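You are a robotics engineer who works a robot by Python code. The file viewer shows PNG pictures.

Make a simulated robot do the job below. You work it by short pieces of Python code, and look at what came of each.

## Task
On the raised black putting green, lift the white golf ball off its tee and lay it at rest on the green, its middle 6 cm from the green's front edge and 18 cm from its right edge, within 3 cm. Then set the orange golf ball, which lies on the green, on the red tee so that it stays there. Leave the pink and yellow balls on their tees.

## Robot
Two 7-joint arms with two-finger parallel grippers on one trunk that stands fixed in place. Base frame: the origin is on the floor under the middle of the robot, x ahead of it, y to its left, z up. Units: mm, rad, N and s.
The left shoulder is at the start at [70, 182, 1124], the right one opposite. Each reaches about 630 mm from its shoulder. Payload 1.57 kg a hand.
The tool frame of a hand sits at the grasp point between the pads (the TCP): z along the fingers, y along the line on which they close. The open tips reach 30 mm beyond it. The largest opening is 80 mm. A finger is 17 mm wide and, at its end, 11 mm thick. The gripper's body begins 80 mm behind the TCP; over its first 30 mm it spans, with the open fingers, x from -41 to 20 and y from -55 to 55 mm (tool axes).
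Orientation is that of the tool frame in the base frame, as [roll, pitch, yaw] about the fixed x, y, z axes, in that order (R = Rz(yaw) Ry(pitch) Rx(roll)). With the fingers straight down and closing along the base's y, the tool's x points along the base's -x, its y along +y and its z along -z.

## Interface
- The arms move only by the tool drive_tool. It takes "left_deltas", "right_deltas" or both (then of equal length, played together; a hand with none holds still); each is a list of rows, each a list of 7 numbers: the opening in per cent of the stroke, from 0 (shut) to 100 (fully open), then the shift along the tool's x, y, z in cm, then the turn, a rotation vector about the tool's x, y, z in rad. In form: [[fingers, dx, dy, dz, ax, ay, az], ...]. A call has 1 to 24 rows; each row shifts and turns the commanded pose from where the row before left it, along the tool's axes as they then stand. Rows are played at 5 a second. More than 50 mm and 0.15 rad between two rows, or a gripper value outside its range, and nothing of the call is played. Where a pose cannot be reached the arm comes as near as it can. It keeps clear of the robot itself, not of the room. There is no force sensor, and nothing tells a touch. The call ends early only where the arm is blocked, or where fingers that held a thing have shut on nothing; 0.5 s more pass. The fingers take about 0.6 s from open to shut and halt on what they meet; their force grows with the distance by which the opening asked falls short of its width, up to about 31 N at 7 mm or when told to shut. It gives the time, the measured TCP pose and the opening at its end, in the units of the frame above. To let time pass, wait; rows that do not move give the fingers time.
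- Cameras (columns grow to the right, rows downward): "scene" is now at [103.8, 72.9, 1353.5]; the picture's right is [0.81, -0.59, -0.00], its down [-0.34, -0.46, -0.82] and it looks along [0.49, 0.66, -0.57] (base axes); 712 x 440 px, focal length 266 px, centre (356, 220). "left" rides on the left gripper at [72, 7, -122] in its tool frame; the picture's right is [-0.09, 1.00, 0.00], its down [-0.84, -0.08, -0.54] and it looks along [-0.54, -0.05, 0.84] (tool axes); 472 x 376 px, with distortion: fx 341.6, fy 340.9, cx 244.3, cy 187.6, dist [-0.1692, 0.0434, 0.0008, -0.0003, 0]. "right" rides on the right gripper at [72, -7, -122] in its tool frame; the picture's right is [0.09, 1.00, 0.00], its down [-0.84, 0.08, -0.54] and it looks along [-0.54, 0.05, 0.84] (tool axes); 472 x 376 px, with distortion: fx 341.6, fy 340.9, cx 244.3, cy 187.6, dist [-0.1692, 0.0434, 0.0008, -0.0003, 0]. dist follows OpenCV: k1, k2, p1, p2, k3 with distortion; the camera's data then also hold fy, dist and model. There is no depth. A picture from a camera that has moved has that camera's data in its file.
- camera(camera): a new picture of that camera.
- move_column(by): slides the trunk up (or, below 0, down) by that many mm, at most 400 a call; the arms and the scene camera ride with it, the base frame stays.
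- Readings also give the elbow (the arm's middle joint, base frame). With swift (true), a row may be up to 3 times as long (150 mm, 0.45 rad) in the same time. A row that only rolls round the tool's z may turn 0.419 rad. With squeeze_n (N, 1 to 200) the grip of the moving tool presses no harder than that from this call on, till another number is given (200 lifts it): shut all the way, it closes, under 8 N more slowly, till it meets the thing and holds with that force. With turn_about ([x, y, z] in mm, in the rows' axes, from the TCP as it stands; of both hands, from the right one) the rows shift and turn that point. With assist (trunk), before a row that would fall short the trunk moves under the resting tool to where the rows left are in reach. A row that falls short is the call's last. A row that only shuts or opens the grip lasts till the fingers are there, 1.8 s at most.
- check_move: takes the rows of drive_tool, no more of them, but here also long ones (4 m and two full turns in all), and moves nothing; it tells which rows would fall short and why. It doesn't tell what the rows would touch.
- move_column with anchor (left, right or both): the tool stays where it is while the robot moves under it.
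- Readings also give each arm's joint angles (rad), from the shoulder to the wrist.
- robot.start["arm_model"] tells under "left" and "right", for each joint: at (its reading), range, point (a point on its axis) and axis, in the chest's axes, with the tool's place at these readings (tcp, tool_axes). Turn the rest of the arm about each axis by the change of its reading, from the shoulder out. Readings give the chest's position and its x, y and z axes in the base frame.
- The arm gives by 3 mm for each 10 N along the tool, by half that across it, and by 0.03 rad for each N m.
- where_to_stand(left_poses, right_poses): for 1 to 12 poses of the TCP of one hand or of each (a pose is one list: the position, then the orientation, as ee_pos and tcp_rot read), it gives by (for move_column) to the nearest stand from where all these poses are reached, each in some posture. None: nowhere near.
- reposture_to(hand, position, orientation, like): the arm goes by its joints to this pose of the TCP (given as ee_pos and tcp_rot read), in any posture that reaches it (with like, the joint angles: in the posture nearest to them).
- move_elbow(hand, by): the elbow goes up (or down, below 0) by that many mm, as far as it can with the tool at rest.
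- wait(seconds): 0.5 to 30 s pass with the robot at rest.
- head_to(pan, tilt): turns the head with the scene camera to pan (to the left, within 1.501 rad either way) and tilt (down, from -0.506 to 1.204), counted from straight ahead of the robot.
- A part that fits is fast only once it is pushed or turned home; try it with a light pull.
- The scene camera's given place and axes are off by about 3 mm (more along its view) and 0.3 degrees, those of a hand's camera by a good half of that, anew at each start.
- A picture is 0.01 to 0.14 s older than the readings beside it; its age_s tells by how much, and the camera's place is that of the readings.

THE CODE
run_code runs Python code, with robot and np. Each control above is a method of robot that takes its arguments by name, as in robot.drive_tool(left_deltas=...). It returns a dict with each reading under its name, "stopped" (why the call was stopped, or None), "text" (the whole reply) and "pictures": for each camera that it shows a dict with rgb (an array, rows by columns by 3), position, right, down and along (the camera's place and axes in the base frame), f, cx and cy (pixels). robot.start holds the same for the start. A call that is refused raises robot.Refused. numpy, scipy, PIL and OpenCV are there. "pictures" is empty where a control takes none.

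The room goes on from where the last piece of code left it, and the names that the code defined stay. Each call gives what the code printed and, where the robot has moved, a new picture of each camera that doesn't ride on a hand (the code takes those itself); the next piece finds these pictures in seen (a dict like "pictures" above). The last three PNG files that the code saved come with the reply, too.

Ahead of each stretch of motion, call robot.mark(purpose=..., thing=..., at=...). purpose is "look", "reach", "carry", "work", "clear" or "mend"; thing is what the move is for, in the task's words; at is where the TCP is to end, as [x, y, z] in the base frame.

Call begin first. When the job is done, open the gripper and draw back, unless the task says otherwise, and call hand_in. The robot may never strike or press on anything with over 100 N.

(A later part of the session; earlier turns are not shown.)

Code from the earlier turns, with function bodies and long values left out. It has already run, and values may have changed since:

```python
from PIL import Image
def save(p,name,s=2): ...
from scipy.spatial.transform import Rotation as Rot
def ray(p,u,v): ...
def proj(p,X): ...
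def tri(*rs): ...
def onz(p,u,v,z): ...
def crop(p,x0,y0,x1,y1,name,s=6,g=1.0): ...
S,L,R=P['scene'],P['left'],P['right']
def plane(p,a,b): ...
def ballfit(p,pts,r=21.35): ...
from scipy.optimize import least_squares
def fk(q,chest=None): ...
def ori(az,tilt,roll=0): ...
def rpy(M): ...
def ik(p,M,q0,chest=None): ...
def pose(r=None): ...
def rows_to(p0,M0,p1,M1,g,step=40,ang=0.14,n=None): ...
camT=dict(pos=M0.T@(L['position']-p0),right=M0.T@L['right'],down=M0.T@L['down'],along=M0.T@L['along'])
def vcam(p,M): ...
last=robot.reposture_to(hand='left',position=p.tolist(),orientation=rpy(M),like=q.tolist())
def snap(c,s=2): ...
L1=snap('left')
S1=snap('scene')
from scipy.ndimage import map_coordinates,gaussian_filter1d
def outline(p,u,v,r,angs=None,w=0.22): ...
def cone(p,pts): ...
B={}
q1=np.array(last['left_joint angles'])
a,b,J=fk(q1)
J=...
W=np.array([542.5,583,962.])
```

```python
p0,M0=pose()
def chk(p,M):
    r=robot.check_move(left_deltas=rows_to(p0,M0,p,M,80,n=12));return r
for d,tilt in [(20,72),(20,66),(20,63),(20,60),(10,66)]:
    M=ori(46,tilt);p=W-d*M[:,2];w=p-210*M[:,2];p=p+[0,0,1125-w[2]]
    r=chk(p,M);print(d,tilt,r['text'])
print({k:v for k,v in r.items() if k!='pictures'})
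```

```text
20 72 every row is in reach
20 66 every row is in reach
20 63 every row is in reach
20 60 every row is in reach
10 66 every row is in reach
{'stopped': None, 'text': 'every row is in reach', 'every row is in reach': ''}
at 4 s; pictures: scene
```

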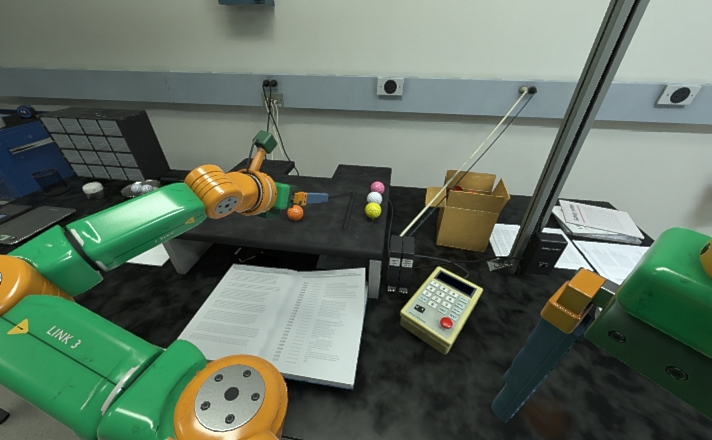

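```python
sh=J[1].copy()
for d,tilt in [(18,60),(16,60),(14,60),(12,60),(10,60),(5,60),(0,60),(-10,60)]:
    M=ori(46,tilt);p=W-d*M[:,2];w=p-210*M[:,2];p=p+[0,0,1125-w[2]]
    r=chk(p,M);print(d,tilt,round(np.linalg.norm((w-sh)[:2]),1),r['text'])
```

```text
18 60 424.7 every row is in reach
16 60 426.4 every row is in reach
14 60 428.1 left hand would fall short: row 12 (row 12: the arm is stretched; short by 4.0 mm and 0.0 rad; no clear posture reaches the last pose from here; with assist the robot looks for a place from which the rows are in reach)
12 60 429.8 left hand would fall short: row 12 (row 12: the arm is stretched; short by 5.0 mm and 0.0 rad; no clear posture reaches the last pose from here; with assist the robot looks for a place from which the rows are in reach)
10 60 431.5 left hand would fall short: row 12 (row 12: the arm is stretched; short by 7.0 mm and 0.0 rad; no clear posture reaches the last pose from here; with assist the robot looks for a place from which the rows are in reach)
5 60 435.8 left hand would fall short: row 12 (row 12: the arm is stretched; short by 12.0 mm and 0.017 rad; no clear posture reaches the last pose from here; with assist the robot looks for a place from which the rows are in reach)
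0 60 440.1 left hand would fall short: row 12 (row 12: the arm is stretched; short by 17.0 mm and 0.017 rad; no clear posture reaches the last pose from here; with assist the robot looks for a place from which the rows are in reach)
-10 60 448.7 left hand would fall short: row 12 (row 12: the arm is stretched; short by 25.0 mm and 0.017 rad; no clear posture reaches the last pose from here; with assist the robot looks for a place from which the rows are in reach)
at 4 s; pictures: scene
```

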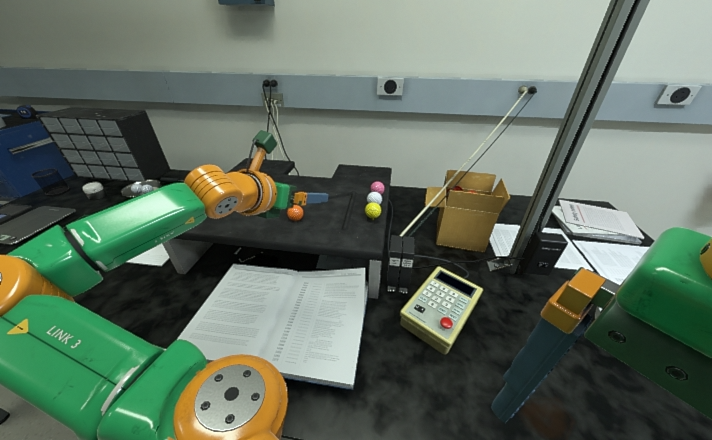

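```python
from PIL import ImageDraw
def overlay(p,box,lines,name,s=6,g=0.6):
    x0,y0,x1,y1=box;crop(p,*box,name,s,g);im=Image.open(name);dr=ImageDraw.Draw(im)
    for pts_,col in lines:
        uv=(proj(p,pts_)-[x0,y0]+0.5)*s;dr.line([tuple(a) for a in uv],fill=col,width=1)
    im.save(name)
ps,Ms=pose(robot.start)
def rect(pp,MM,y,hw=8.5,z0=-70,z1=30):return [pp+MM@np.array(v) for v in [(-hw,y,z0),(-hw,y,z1),(hw,y,z1),(hw,y,z0)]]
def ticks(pp,MM,y):return [([pp+MM@np.array((-12,y,z)),pp+MM@np.array((12,y,z))],'yellow') for z in (-60,-40,-20,0,20)]
overlay(S,(265,170,400,345),[(rect(ps,Ms,40),'red'),(rect(ps,Ms,-40),'red')]+ticks(ps,Ms,40),'a.png')
overlay(L1,(0,100,472,330),[(rect(p0,M0,40),'red'),(rect(p0,M0,-40),'red')]+ticks(p0,M0,40)+ticks(p0,M0,-40),'b.png',3)
```

```text
at 4 s; pictures: a.png, b.png
```

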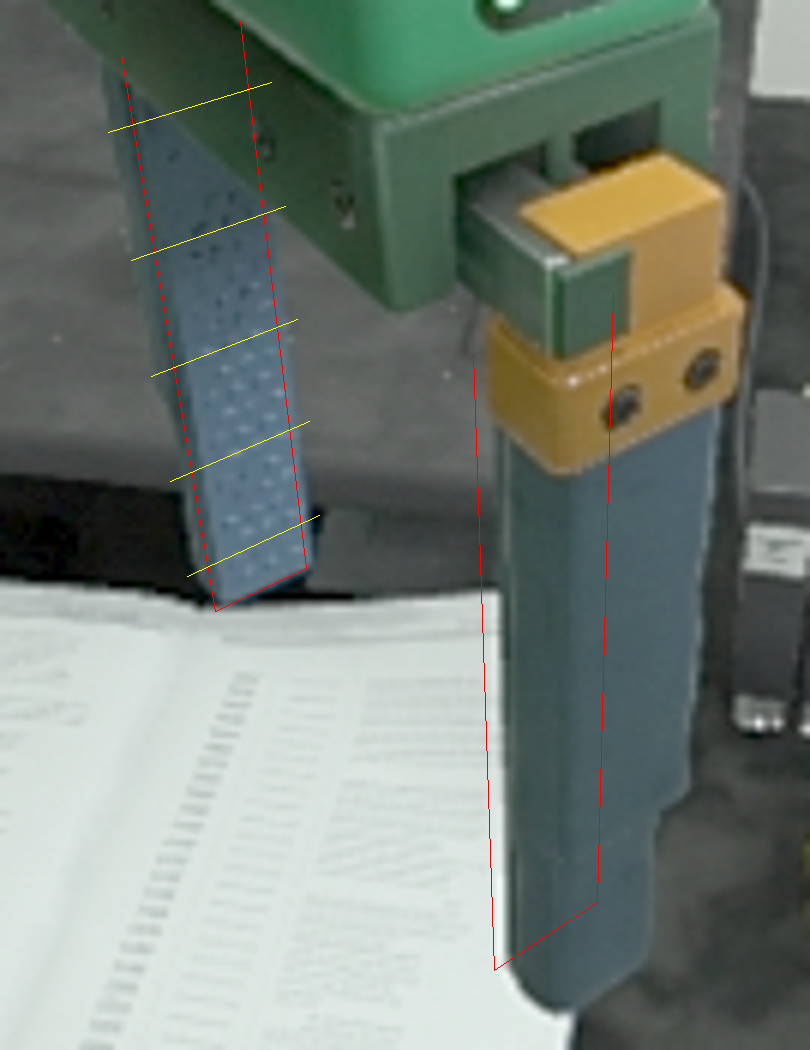

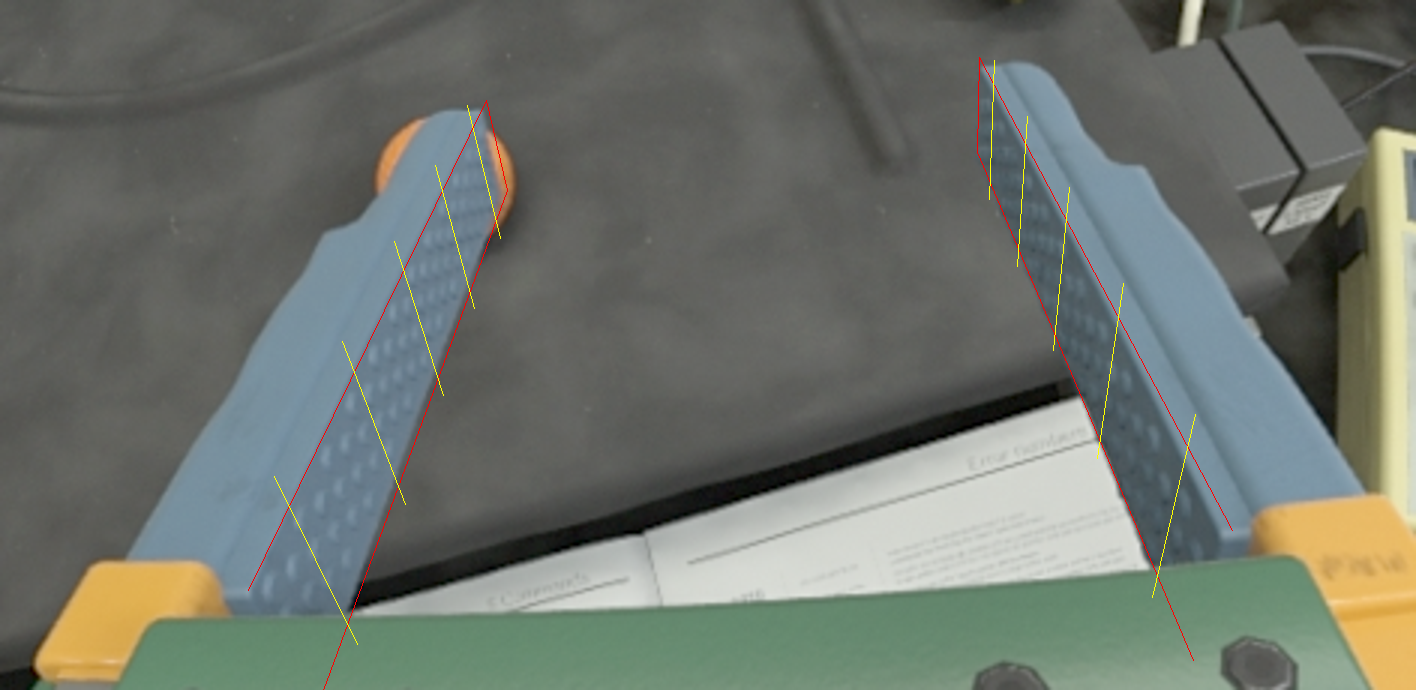

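```python
zg=930
Re=np.array([onz(L1,x/3-.5,y/3-.5,zg) for x,y in [(1287,579),(1150,352),(1092,262),(1020,155)]]+[onz(S1,280+x/8-.5,160+y/8-.5,zg) for x,y in [(818,740),(855,400),(890,68)]])
Fe=np.array([onz(L1,x/3-.5,y/3-.5,zg) for x,y in [(1287,579),(1040,648),(700,755),(390,858)]]+[onz(S1,280+x/8-.5,160+y/8-.5,zg) for x,y in [(818,745),(400,712),(0,672)]]+[onz(S,165,231,zg)])
print(Re,Fe)
robot.mark(purpose='reach',thing='white golf ball',at=[290,525,1035])
last=robot.move_column(by=-55);print(last['text'])
L2=snap('left')
```

```text
[[429.037 419.248 930.   ]
 [497.198 486.762 930.   ]
 [530.384 519.734 930.   ]
 [576.827 566.061 930.   ]
 [436.152 421.507 930.   ]
 [570.891 555.974 930.   ]
 [785.329 770.745 930.   ]] [[429.037 419.248 930.   ]
 [371.591 480.735 930.   ]
 [295.877 554.107 930.   ]
 [225.948 617.108 930.   ]
 [434.693 419.826 930.   ]
 [342.65  506.043 930.   ]
 [252.838 595.508 930.   ]
 [ 30.525 822.427 930.   ]]
time_s: 4.8
left_ee_pos: [289.5, 524.7, 1033.9]
left_tcp_rot: [-3.14, -1.078, 0.557]
left_gripper_width: 79.8
left_joint angles: [1.292, 2.332, -1.183, 2.039, -1.789, 0.641, 0.538]
left_elbow: [-59.5, 355.1, 1115.8]
right_ee_pos: [226.4, 28.7, 1126.0]
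right_tcp_rot: [-3.14, 0.0, -3.141]
right_gripper_width: 80.1
right_joint angles: [2.419, -0.047, -1.269, 1.196, -0.787, 2.011, -1.578]
right_elbow: [209.6, -151.0, 1237.4]
trunk travel left (down, up): [-707.0, 233.0]
chest position: [0.4, 2.0, 1068.6]
chest axes: [[1.0, 0.0, -0.0007], [0.0, 1.0, -0.0023], [0.0007, 0.0023, 1.0]]
head pan, tilt: [0.935, 0.604]
at 5 s; pictures: scene, left.png
```

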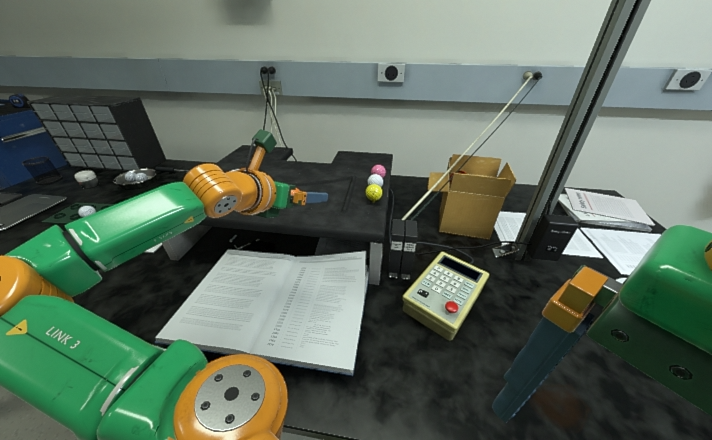

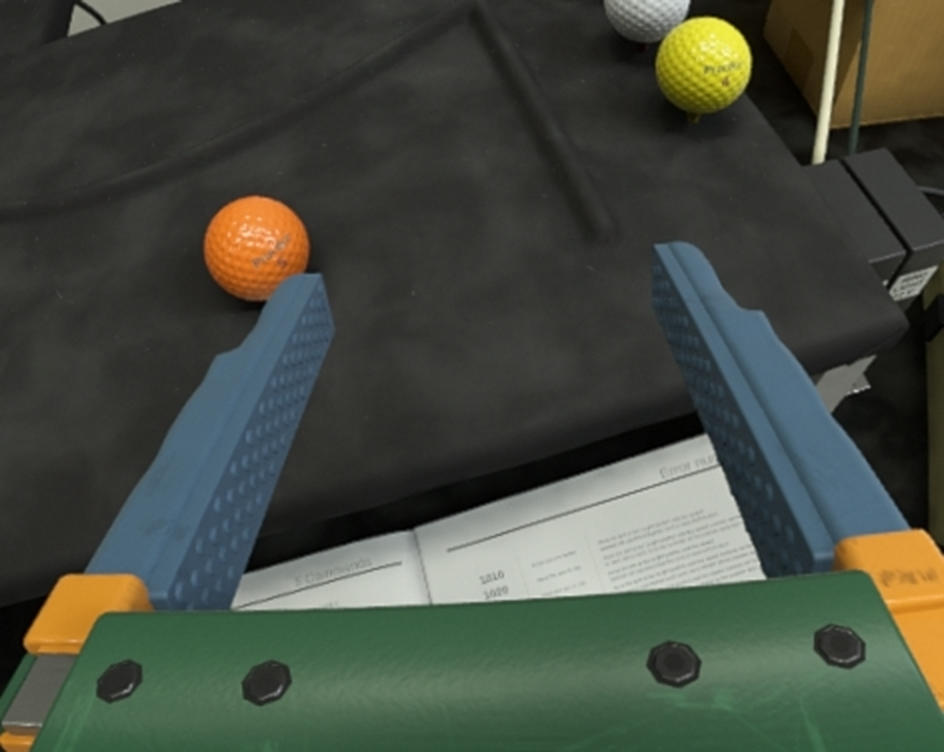

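```python
RB=21.35
def meas(p,X,angs=None,w=0.22,it=2):
    X=np.array(X,float)
    for i in range(it):
        u,v=proj(p,X)[0];r=np.linalg.norm(proj(p,X+RB*p['down'])[0]-proj(p,X-RB*p['down'])[0])/2
        pts_=outline(p,u,v,r,angs,w);(o,d),a,e=cone(p,pts_);X=o+d*RB/np.sin(a)
    return X,(o,d),round(float(e),2)
for nm,X in [('orange',[330,665,951]),('yellow',[501,539,962])]:
    X,r,e=meas(L2,X);print(nm,X,e,tri(r,*B[nm]['rs']));B[nm]['L2']=X
Y=np.array([501,539.3,962]);K=np.array([591,627.6,961.5]);O=B['orange']['L2']
def boxd(c,lo,hi):return np.linalg.norm(np.maximum(0,np.maximum(np.array(lo)-c,c-np.array(hi))))
def clear(p,M,w,X):
    c=M.T@(X-p);h=w/2
    bs=[((-8.5,h,0),(8.5,h+11,30)),((-8.5,-h-11,0),(8.5,-h,30)),((-8.5,h,-80),(8.5,h+17,0)),((-8.5,-h-17,-80),(8.5,-h,0)),((-41,-55,-110),(20,55,-80)),((-14,-55,-80),(14,55,-68)),((-45,-45,-210),(45,45,-110))]
    return round(min(boxd(c,*b) for b in bs)-RB,1)
def path_rows(p0,M0,wps):
    out=[];p,M=p0,M0
    for p1,M1,g in wps:
        out.append([float(x) for x in [g,*(M.T@(p1-p)/10),*Rot.from_matrix(M.T@M1).as_rotvec()]]);p,M=p1,M1
    return out
def bez(c,t):
    c=[np.array(x,float) for x in c]
    while len(c)>1:c=[a*(1-t)+b*t for a,b in zip(c,c[1:])]
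    return c[0]
def slerp(A,Bm,t):return A@Rot.from_rotvec(Rot.from_matrix(A.T@Bm).as_rotvec()*t).as_matrix()
p0,M0=pose();MG=ori(46,65)
pre=W-MG@np.array([-16,0,36.])
n=12;wps=[]
for i in range(1,n+1):
    s=i/n;t=s*s*(3-2*s)*0.6+0.4*s
    wps.append((bez([p0,[400,490,1045],pre+[-35,-36,42],pre],t),slerp(M0,MG,min(1,t*1.2)),100-20*min(1,2*s)))
for p,M,g in wps:print(p,[clear(p,M,g*.8,X) for X in (Y,W,K,O)])
rows=path_rows(p0,M0,wps);print(max(np.linalg.norm(r[1:4]) for r in rows),robot.check_move(left_deltas=rows)['text'])
```

```text
orange [331.443 665.729 950.536] 0.1 (array([327.933, 659.328, 958.777]), [0.8, 1.4, 1.6])
yellow [502.29  538.804 961.836] 0.09 (array([502.117, 539.172, 962.053]), [0.4, 1.4, 1.4])
[ 304.332  520.441 1035.266] [np.float64(143.5), np.float64(194.6), np.float64(255.9), np.float64(95.1)]
[ 325.511  515.737 1036.76 ] [np.float64(127.0), np.float64(178.6), np.float64(240.2), np.float64(96.4)]
[ 351.123  512.213 1037.77 ] [np.float64(107.2), np.float64(159.2), np.float64(220.9), np.float64(100.6)]
[ 379.208  511.107 1037.715] [np.float64(85.2), np.float64(137.8), np.float64(198.9), np.float64(108.0)]
[ 407.857  513.053 1036.124] [np.float64(63.4), np.float64(115.0), np.float64(175.2), np.float64(117.8)]
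[ 435.329  518.035 1032.72 ] [np.float64(43.1), np.float64(91.5), np.float64(151.1), np.float64(128.7)]
[ 460.177  525.473 1027.47 ] [np.float64(28.4), np.float64(69.2), np.float64(127.7), np.float64(136.1)]
[ 481.355  534.415 1020.626] [np.float64(22.9), np.float64(49.3), np.float64(105.8), np.float64(141.3)]
[ 498.292  543.749 1012.729] [np.float64(25.2), np.float64(33.0), np.float64(86.2), np.float64(145.5)]
[ 510.892  552.409 1004.589] [np.float64(26.3), np.float64(21.5), np.float64(70.3), np.float64(146.3)]
[519.463 559.511 997.216] [np.float64(25.6), np.float64(14.9), np.float64(58.2), np.float64(142.6)]
[524.533 564.394 991.715] [np.float64(24.2), np.float64(12.1), np.float64(50.3), np.float64(140.1)]
2.8758878415080615 every row is in reach
at 5 s; pictures: scene
```

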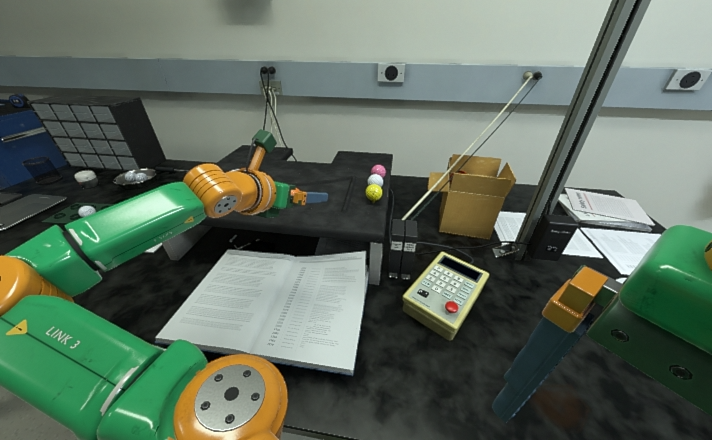

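```python
robot.mark(purpose='reach',thing='white golf ball',at=pre.tolist())
last=robot.drive_tool(left_deltas=rows);print(last['text']);print(pre,rpy(MG))
L3=snap('left');p3,M3=pose()
for nm,X in [('white',W),('yellow',Y),('pink',K)]:
    try:
        X,r,e=meas(L3,X,w=0.15);print(nm,X,e,tri(r,*B[nm]['rs']),'tool',M3.T@(X-p3));B[nm]['L3']=(X,r)
    except Exception as ex:print(nm,ex)
```

```text
time_s: 7.7
left_ee_pos: [526.1, 564.3, 992.5]
left_tcp_rot: [3.14, -1.136, 0.802]
left_gripper_width: 63.7
left_joint angles: [1.304, 0.991, -0.901, 0.833, -2.67, 0.84, 0.747]
left_elbow: [203.6, 355.2, 1048.0]
right_ee_pos: [227.2, 28.4, 1125.7]
right_tcp_rot: [-3.14, 0.0, -3.141]
right_gripper_width: 80.1
right_joint angles: [2.421, -0.047, -1.267, 1.201, -0.785, 2.009, -1.573]
right_elbow: [208.4, -149.8, 1238.6]
left joints allow a turn about the tool's z of: [4.014, -2.443]
trunk travel left (down, up): [-707.0, 233.0]
chest position: [3.8, 2.4, 1069.6]
chest axes: [[1.0, 0.0, -0.0026], [0.0, 1.0, -0.0023], [0.0026, 0.0023, 1.0]]
head pan, tilt: [0.935, 0.604]
[524.533 564.394 991.715] [3.141592653589793, -1.1344640137963142, 0.8028514559173916]
white [544.94  583.663 960.197] 0.08 (array([544.056, 583.39 , 961.533]), [0.5, 1.6, 1.6]) tool [-17.917   0.018  38.109]
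yellow [504.217 540.235 959.706] 0.11 (array([503.549, 540.066, 960.958]), [0.5, 1.5, 1.3]) tool [-43.438   1.029 -15.671]
pink [593.582 627.904 960.353] 0.1 (array([592.784, 627.779, 961.687]), [0.8, 1.8, 2.2]) tool [ 9.864  4.126 97.562]
at 8 s; pictures: scene, left.png
```

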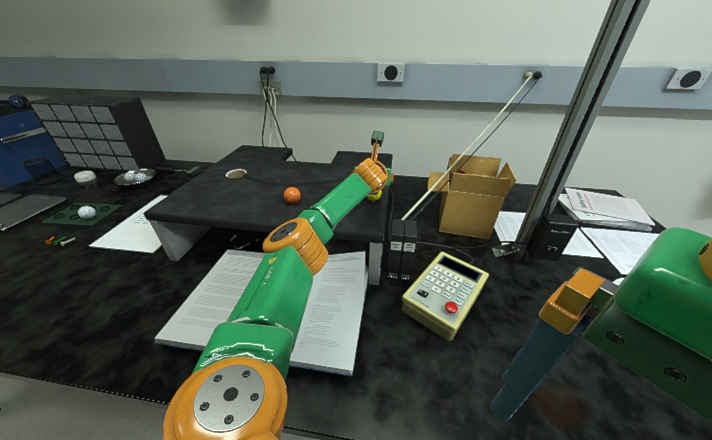

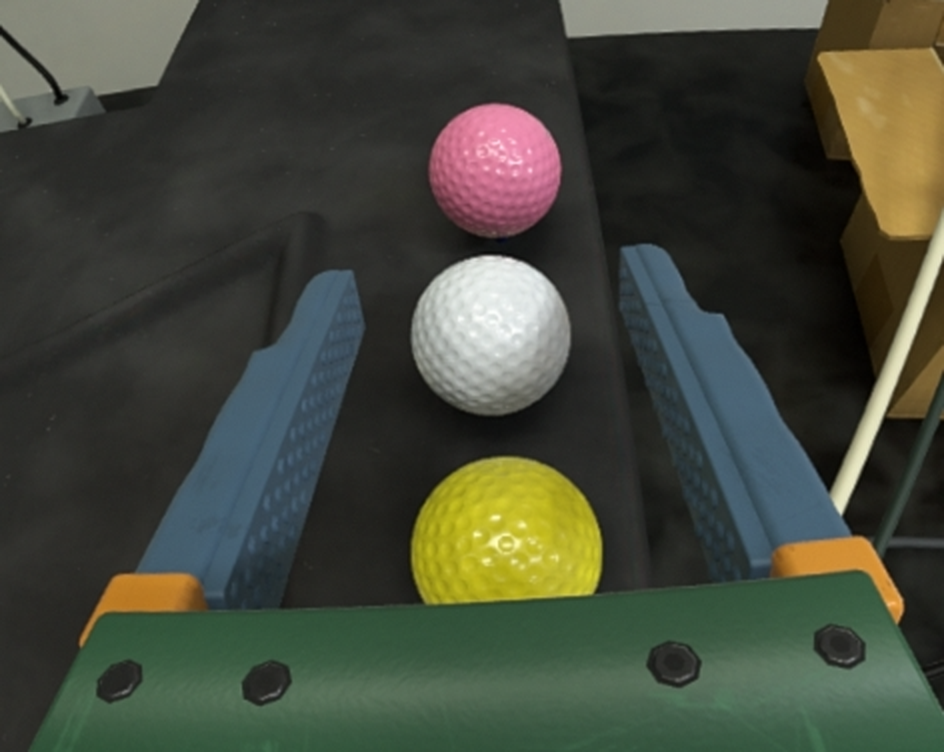

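```python
rows=[[76,-0.65,0,0.85,0,0,0],[72,-0.65,0,0.85,0,0,0],[68,-0.38,0,0.45,0,0,0]]
print(robot.check_move(left_deltas=rows)['text'])
tgt=p3+M3@np.array([-16.8,0,21.5])
robot.mark(purpose='reach',thing='white golf ball',at=tgt.tolist())
last=robot.drive_tool(left_deltas=rows);print(last['text'],tgt)
L4=snap('left');p4,M4=pose();r4=last
for nm in ['white','yellow','pink']:
    X,r,e=meas(L4,B[nm]['L3'][0],w=0.12);print(nm,X,e,tri(r,B[nm]['rs'][0]),'tool',M4.T@(X-p4));B[nm]['L4']=(X,r)
```

```text
every row is in reach
time_s: 9.6
left_ee_pos: [531.3, 574.3, 969.6]
left_tcp_rot: [3.137, -1.132, 0.805]
left_gripper_width: 54.0
left_joint angles: [1.311, 0.909, -0.906, 0.625, -2.665, 0.702, 0.7]
left_elbow: [217.6, 343.9, 1043.9]
right_ee_pos: [227.0, 28.4, 1125.7]
right_tcp_rot: [-3.14, 0.0, -3.141]
right_gripper_width: 80.1
right_joint angles: [2.421, -0.047, -1.267, 1.201, -0.785, 2.009, -1.573]
right_elbow: [208.4, -149.8, 1238.6]
left joints allow a turn about the tool's z of: [4.014, -2.443]
trunk travel left (down, up): [-707.0, 233.0]
chest position: [3.6, 2.4, 1069.6]
chest axes: [[1.0, 0.0, -0.0025], [0.0, 1.0, -0.0023], [0.0025, 0.0023, 1.0]]
head pan, tilt: [0.935, 0.604] [534.762 573.205 968.207]
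white [543.355 584.32  960.748] 0.1 (array([543.26 , 583.873, 960.445]), [0.5, 0.5]) tool [-1.395  1.663 17.871]
yellow [502.642 540.716 960.559] 0.15 (array([502.763, 540.36 , 959.755]), [0.5, 0.5]) tool [-26.909   2.786 -36.042]
pink [591.898 628.761 960.636] 0.08 (array([591.131, 627.857, 961.025]), [0.4, 0.4]) tool [26.407  5.578 77.395]
at 10 s; pictures: scene, left.png
```

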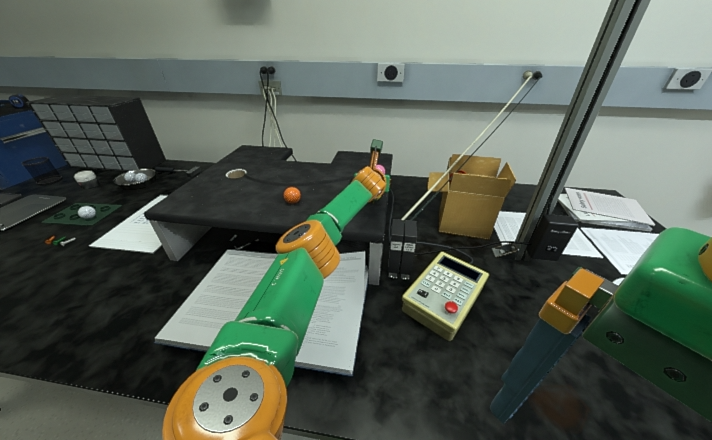

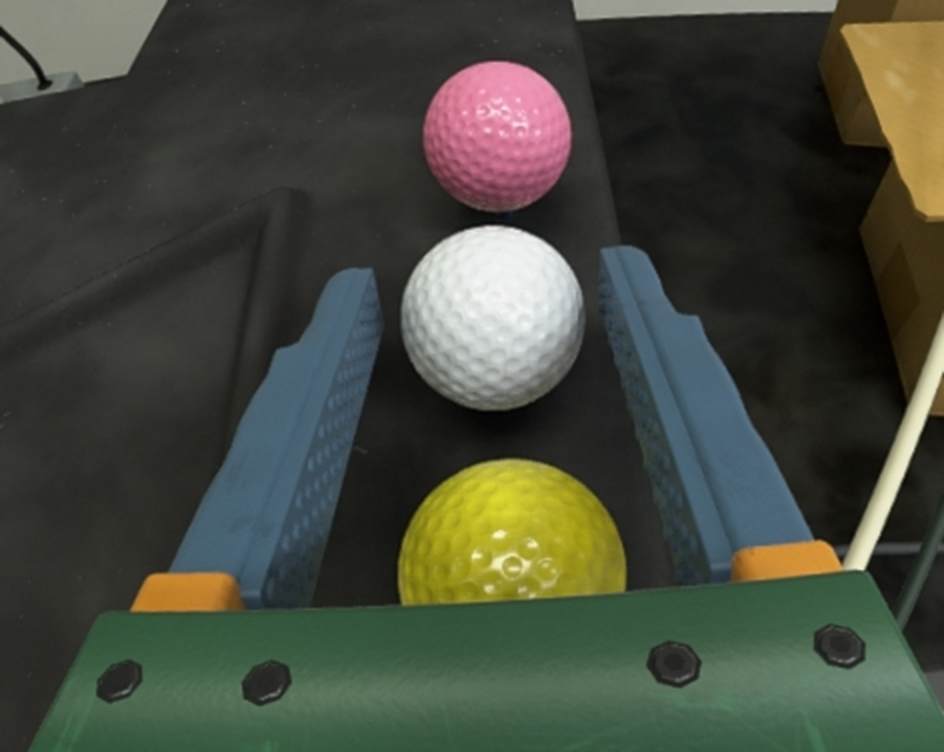

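```python
def incam(p,X):return np.array([p['right'],p['down'],p['along']])@(X-p['position'])
CT=np.array([camT['right'],camT['down'],camT['along']]).T
def intool(p,X):return camT['pos']+CT@incam(p,X)
ref={nm:intool(L4,B[nm]['L4'][0]) for nm in ['white','yellow','pink']};print(ref,camT['pos'])
print({nm:intool(L3,B[nm]['L3'][0]) for nm in ['white','yellow','pink']})
for Lx,(pp,MM) in [(L3,(p3,M3)),(L4,(p4,M4))]:print(MM.T@(Lx['position']-pp),MM.T@Lx['along'])
overlay(L4,(150,90,350,240),[(rect(p4,M4,27),'red'),(rect(p4,M4,-27),'red'),([p4+M4@np.array([0,-27,18]),p4+M4@np.array([0,27,18])],'yellow')],'a.png',6)
```

```text
{'white': array([-2.932,  0.841, 18.195]), 'yellow': array([-28.429,   1.806, -35.725]), 'pink': array([24.863,  4.933, 77.706])} [  71.589    6.619 -122.611]
{'white': array([-18.32 ,  -0.965,  37.59 ]), 'yellow': array([-43.775,   0.047, -16.215]), 'pink': array([ 9.394,  3.141, 97.068])}
[  71.798    7.767 -122.208] [-0.538 -0.049  0.841]
[  73.077    8.114 -122.94 ] [-0.539 -0.052  0.841]
at 10 s; pictures: a.png
```

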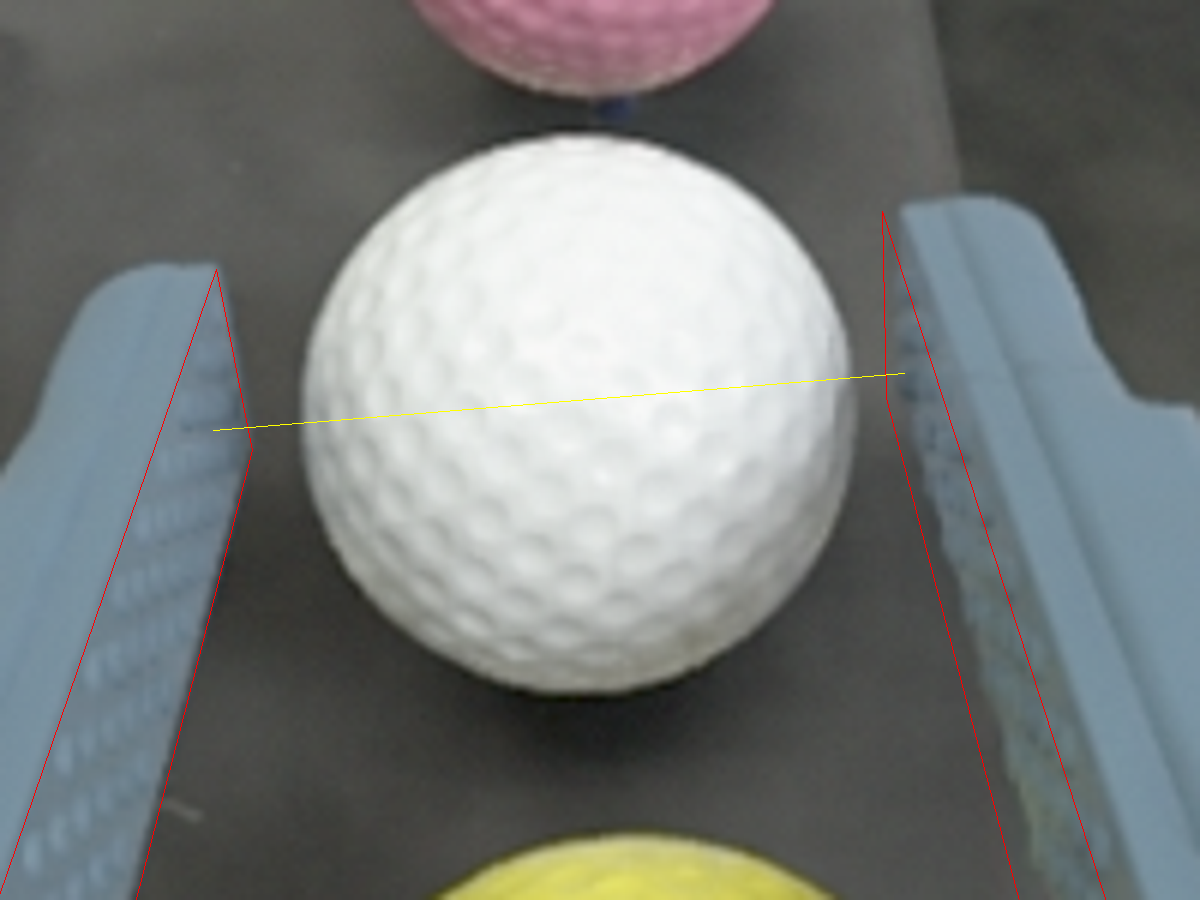

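```python
robot.mark(purpose='reach',thing='white golf ball',at=[532,574,968])
last=robot.drive_tool(left_deltas=[[62,-0.08,0.09,0.06,0,0,0],[0,0,0,0,0,0,0]],squeeze_n=12);print(last['text'])
L5=snap('left');p5,M5=pose();r5=last
for nm in ['white','yellow','pink']:
    X,r,e=meas(L5,B[nm]['L4'][0],w=0.1,angs=np.r_[215:325:2] if nm=='yellow' else None);print(nm,X,e,'tool',intool(L5,X));B[nm]['L5']=(X,r)
```

```text
time_s: 10.8
left_ee_pos: [533.5, 573.7, 968.8]
left_tcp_rot: [3.142, -1.137, 0.801]
left_gripper_width: 41.5
left_joint angles: [1.312, 0.901, -0.908, 0.609, -2.67, 0.689, 0.7]
left_elbow: [219.8, 341.5, 1042.2]
right_ee_pos: [227.0, 28.4, 1125.7]
right_tcp_rot: [-3.14, 0.0, -3.141]
right_gripper_width: 80.1
right_joint angles: [2.421, -0.047, -1.267, 1.201, -0.785, 2.009, -1.573]
right_elbow: [208.4, -149.8, 1238.6]
left joints allow a turn about the tool's z of: [4.014, -2.443]
trunk travel left (down, up): [-707.0, 233.0]
chest position: [3.6, 2.4, 1069.6]
chest axes: [[1.0, 0.0, -0.0024], [0.0, 1.0, -0.0023], [0.0024, 0.0023, 1.0]]
head pan, tilt: [0.935, 0.604]
white [543.388 584.749 959.882] 0.13 tool [-2.138 -0.061 17.56 ]
yellow [503.077 541.068 959.441] 0.06 tool [-27.58    1.272 -36.144]
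pink [592.413 629.178 959.563] 0.09 tool [25.399  4.356 77.558]
at 11 s; pictures: scene, left.png
```

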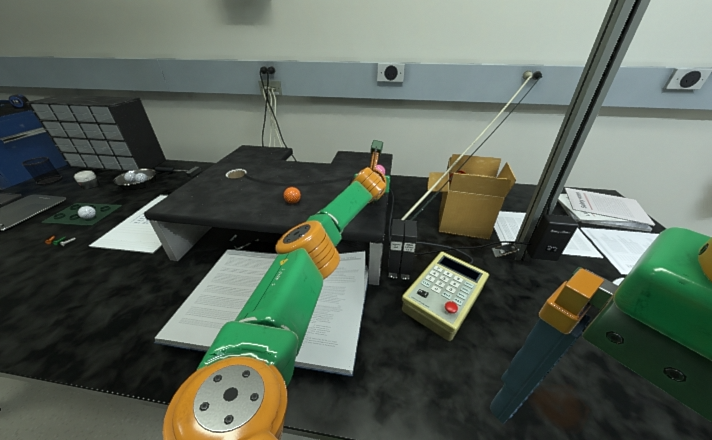

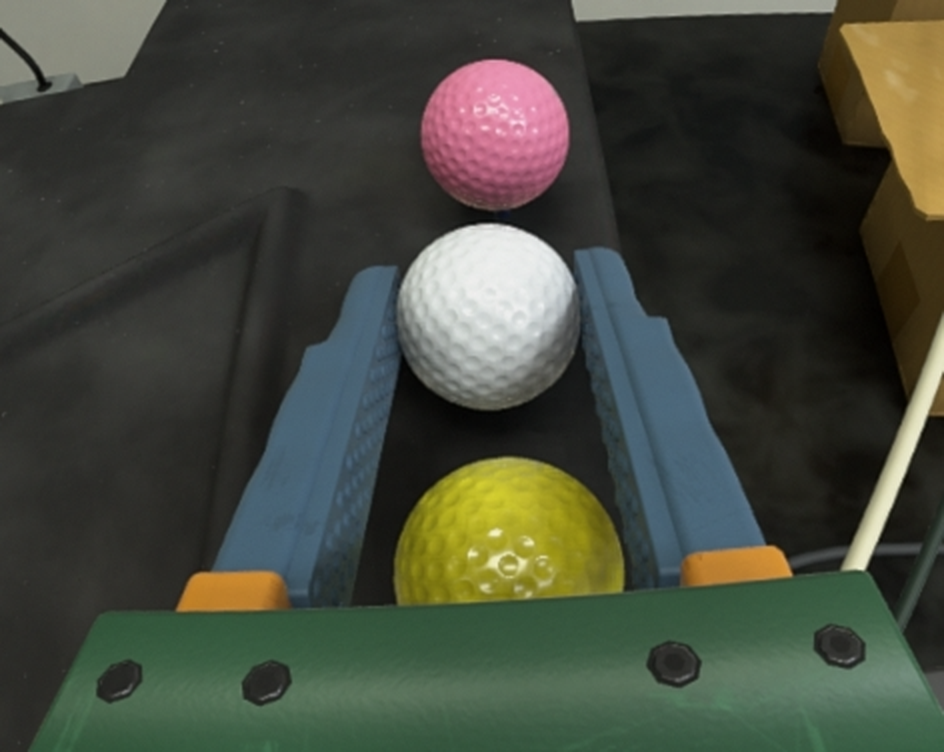

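```python
W5=B['white']['L5'][0];Y=B['yellow']['L5'][0];K=B['pink']['L5'][0]
bt=np.array([-2,0,17.8])
p0,M0=p5,MG
b0=p0+M0@bt;TG=np.array([344,586.3,950.])
MP=ori(52,50)
bp=[b0+[0,0,6],b0+[-1,-1,18],b0+[-4,-2,32]];Ms_=[M0]*3
n=12
for i in range(1,n+1):
    s=i/n;t=0.55*(s*s*(3-2*s))+0.45*(1-(1-s)**1.5)
    bp.append(bez([bp[2],bp[2]+[-30,10,35],TG+[20,-5,90],TG+[0,0,10]],t));Ms_.append(slerp(M0,MP,t))
wps=[(b-M@bt,M,0) for b,M in zip(bp,Ms_)]
for (p,M,g),b in zip(wps,bp):print(b,[float(clear(p,M,42,X)) for X in (Y,K,O)],[round(float(np.linalg.norm(b-X)-42.7),1) for X in (Y,K,O)])
rows=path_rows(p0,M0,wps);print(max(np.linalg.norm(r[1:4]) for r in rows),robot.check_move(left_deltas=rows)['text'])
```

```text
[544.119 584.697 965.465] [10.2, 32.5, 135.1] [17.5, 23.2, 185.4]
[543.119 583.697 977.465] [18.7, 37.3, 137.3] [18.5, 26.7, 185.9]
[540.119 582.697 991.465] [28.4, 45.0, 139.7] [21.6, 34.2, 185.6]
[532.747 584.405 998.082] [31.1, 50.0, 137.5] [22.5, 41.3, 179.6]
[ 519.881  585.859 1005.394] [33.3, 59.6, 134.2] [23.6, 53.4, 169.2]
[ 501.013  586.742 1012.183] [34.0, 73.6, 130.4] [27.1, 71.0, 154.3]
[ 476.908  586.956 1017.157] [33.6, 92.3, 121.4] [35.5, 93.1, 135.6]
[ 449.51   586.611 1019.122] [40.2, 113.9, 104.0] [49.5, 117.9, 115.1]
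[ 421.529  585.966 1017.201] [54.4, 136.2, 82.5] [66.9, 142.7, 94.9]
[ 395.818  585.338 1011.068] [71.1, 156.7, 63.9] [84.3, 165.2, 76.8]
[ 374.711  584.991 1001.134] [86.4, 173.5, 49.8] [99.2, 183.3, 61.9]
[359.484 585.053 988.659] [97.1, 185.4, 40.6] [110.3, 196.2, 50.8]
[350.12  585.466 975.724] [103.4, 192.7, 33.0] [117.4, 204.0, 43.5]
[345.474 585.998 965.065] [107.0, 196.4, 28.2] [121.3, 208.0, 39.5]
[344.  586.3 960. ] [108.4, 197.7, 26.8] [122.7, 209.4, 38.3]
2.769533643182152 every row is in reach
at 11 s; pictures: scene
```

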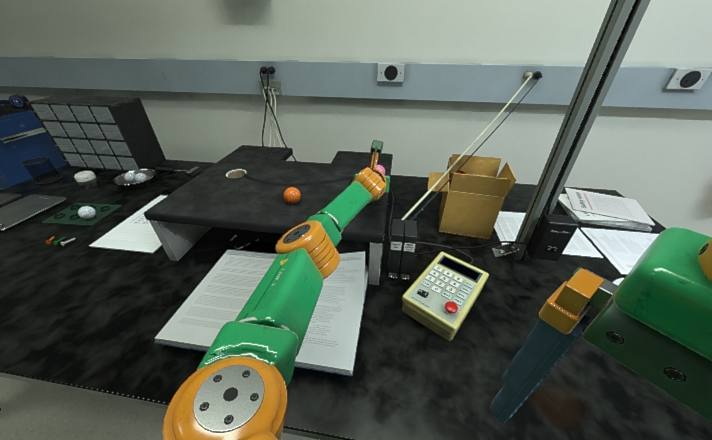

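```python
robot.mark(purpose='carry',thing='white golf ball',at=wps[-1][0].tolist())
last=robot.drive_tool(left_deltas=rows);print(last['text'],wps[-1][0])
L6=snap('left');S6=snap('scene');p6,M6=pose()
for nm,X in [('white',bp[-1]),('orange',O)]:
    X,r,e=meas(L6,X,w=0.12,it=3);print(nm,X,e,'tool',intool(L6,X));B[nm]['L6']=(X,r)
print(tri(B['orange']['L6'][1],meas(L2,O)[1]))
```

```text
time_s: 14.9
left_ee_pos: [337.2, 575.2, 972.8]
left_tcp_rot: [3.137, -0.878, 0.91]
left_gripper_width: 41.5
left_joint angles: [1.147, 1.836, -1.087, 1.679, -2.135, 1.037, 0.955]
left_elbow: [37.6, 396.3, 1093.7]
right_ee_pos: [227.1, 28.5, 1125.6]
right_tcp_rot: [-3.14, 0.0, -3.141]
right_gripper_width: 80.1
right_joint angles: [2.421, -0.049, -1.267, 1.192, -0.787, 2.012, -1.578]
right_elbow: [206.8, -151.8, 1234.2]
left joints allow a turn about the tool's z of: [5.585, -2.094]
trunk travel left (down, up): [-707.0, 233.0]
chest position: [1.8, 2.0, 1069.2]
chest axes: [[1.0, 0.0, -0.0015], [0.0, 1.0, -0.0027], [0.0015, 0.0027, 1.0]]
head pan, tilt: [0.935, 0.604] [336.397 576.568 972.974]
white [344.724 586.059 960.619] 0.11 tool [-2.086 -0.081 17.726]
orange [329.975 668.271 950.352] 0.08 tool [ 25.684 -62.263  67.152]
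(array([329.476, 662.992, 955.021]), [1.0, 1.0])
at 15 s; pictures: scene, left.png, scene.png
```

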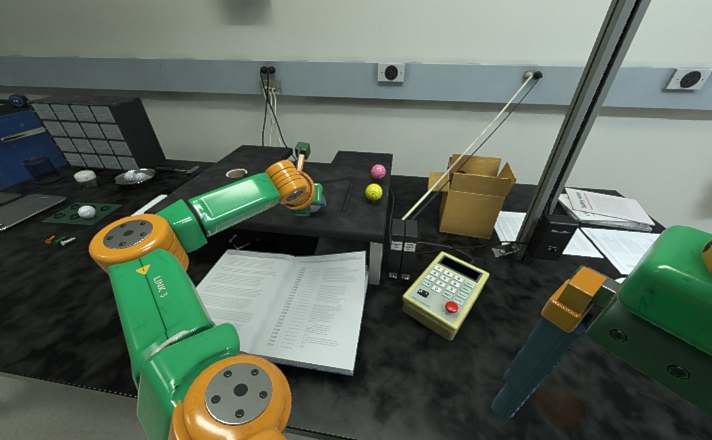

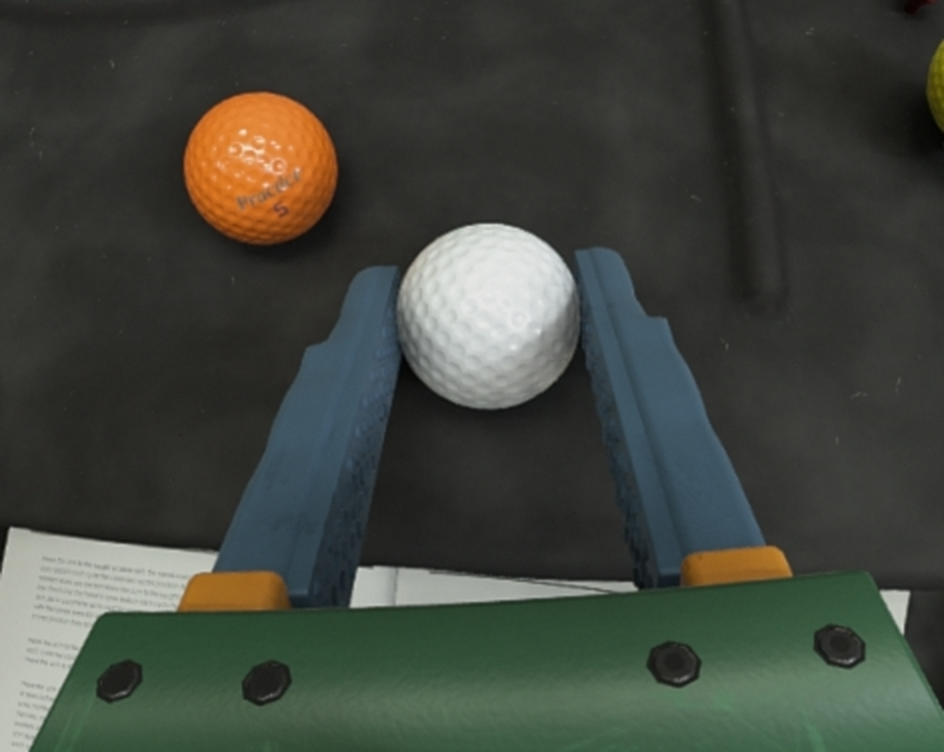

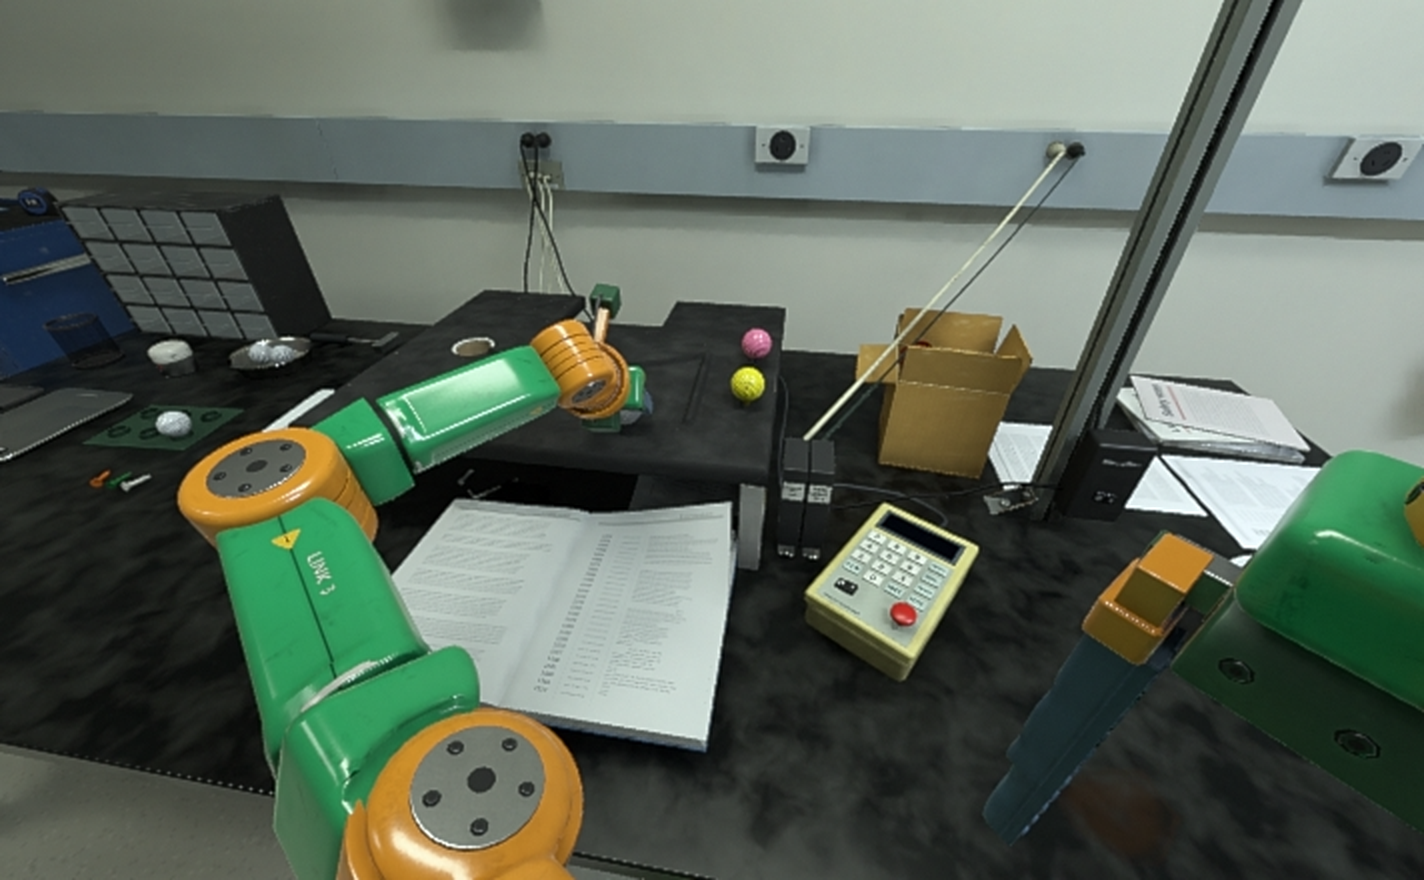

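```python
from scipy.ndimage import gaussian_filter
def ortho(p,cx,cy,z,h=25,res=0.5):
    xs=np.arange(-h,h,res);X,Yy=np.meshgrid(cx+xs,cy+xs);uv=proj(p,np.c_[X.ravel(),Yy.ravel(),np.full(X.size,z)])
    g=p['rgb'].astype(float).mean(2);return map_coordinates(g,[uv[:,1],uv[:,0]],order=1,cval=np.nan).reshape(X.shape)
def ncc(a,b):
    a=gaussian_filter(a,1.2)-gaussian_filter(a,10);b=gaussian_filter(b,1.2)-gaussian_filter(b,10)
    return np.corrcoef(a.ravel(),b.ravel())[0,1]
zs=np.arange(918,946,0.5)
V=dict(L1=L1,L2=L2,L3=L3,L4=L4,L6=L6)
for c,prs in [((385,640),['L1L2','L1L6','L2L6']),((420,620),['L1L2','L1L6','L2L6']),((420,550),['L1L2','L1L6','L2L6']),((460,590),['L1L6','L2L6']),((275,700),['L1L6','L2L6']),((540,685),['L1L3','L1L4']),((505,680),['L1L3','L1L4','L2L3','L2L4']),((350,570),['L1L2'])]:
    for pr in prs:
        s=np.array([ncc(ortho(V[pr[:2]],*c,z,20),ortho(V[pr[2:]],*c,z,20)) for z in zs])
        if np.isfinite(s).any():print(c,pr,zs[np.nanargmax(s)],round(np.nanmax(s),2))
ims=[np.nan_to_num(ortho(V[k],400,600,933,170,0.6)) for k in ('L2','L6')]
Image.fromarray(np.clip((np.hstack(ims)-25)*5,0,255).astype(np.uint8)).save('a.png')
def showfit(p,X,name,r=RB,s=8):
    u,v=proj(p,X)[0];d=X-p['position'];D=np.linalg.norm(d);d/=D;e1=np.cross(d,[0,0,1.]);e1/=np.linalg.norm(e1);e2=np.cross(d,e1)
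    a=np.arcsin(r/D);pts_=[p['position']+100*(d*np.cos(a)+np.sin(a)*(np.cos(t)*e1+np.sin(t)*e2)) for t in np.linspace(0,6.284,100)]
    overlay(p,(max(0,int(u-60)),max(0,int(v-60)),int(u+60),int(v+60)),[(pts_,'cyan')],name,s)
showfit(L6,B['orange']['L6'][0].copy(),'b.png')
```

```text
(385, 640) L1L2 937.5 0.83
(385, 640) L1L6 941.5 0.69
(385, 640) L2L6 936.0 0.58
(420, 620) L1L2 938.0 0.88
(420, 620) L1L6 938.5 0.87
(420, 620) L2L6 937.0 0.73
(420, 550) L1L2 945.5 0.91
(420, 550) L1L6 921.0 0.91
(420, 550) L2L6 934.0 0.38
(460, 590) L1L6 918.0 0.96
(460, 590) L2L6 943.0 0.4
(275, 700) L1L6 935.0 0.04
(275, 700) L2L6 931.5 0.69
(540, 685) L1L3 933.0 0.63
(540, 685) L1L4 936.0 0.56
(505, 680) L1L3 930.5 0.82
(505, 680) L1L4 933.0 0.82
(505, 680) L2L3 931.5 0.84
(505, 680) L2L4 934.5 0.8
(350, 570) L1L2 938.5 0.84
at 15 s; pictures: a.png, b.png
```

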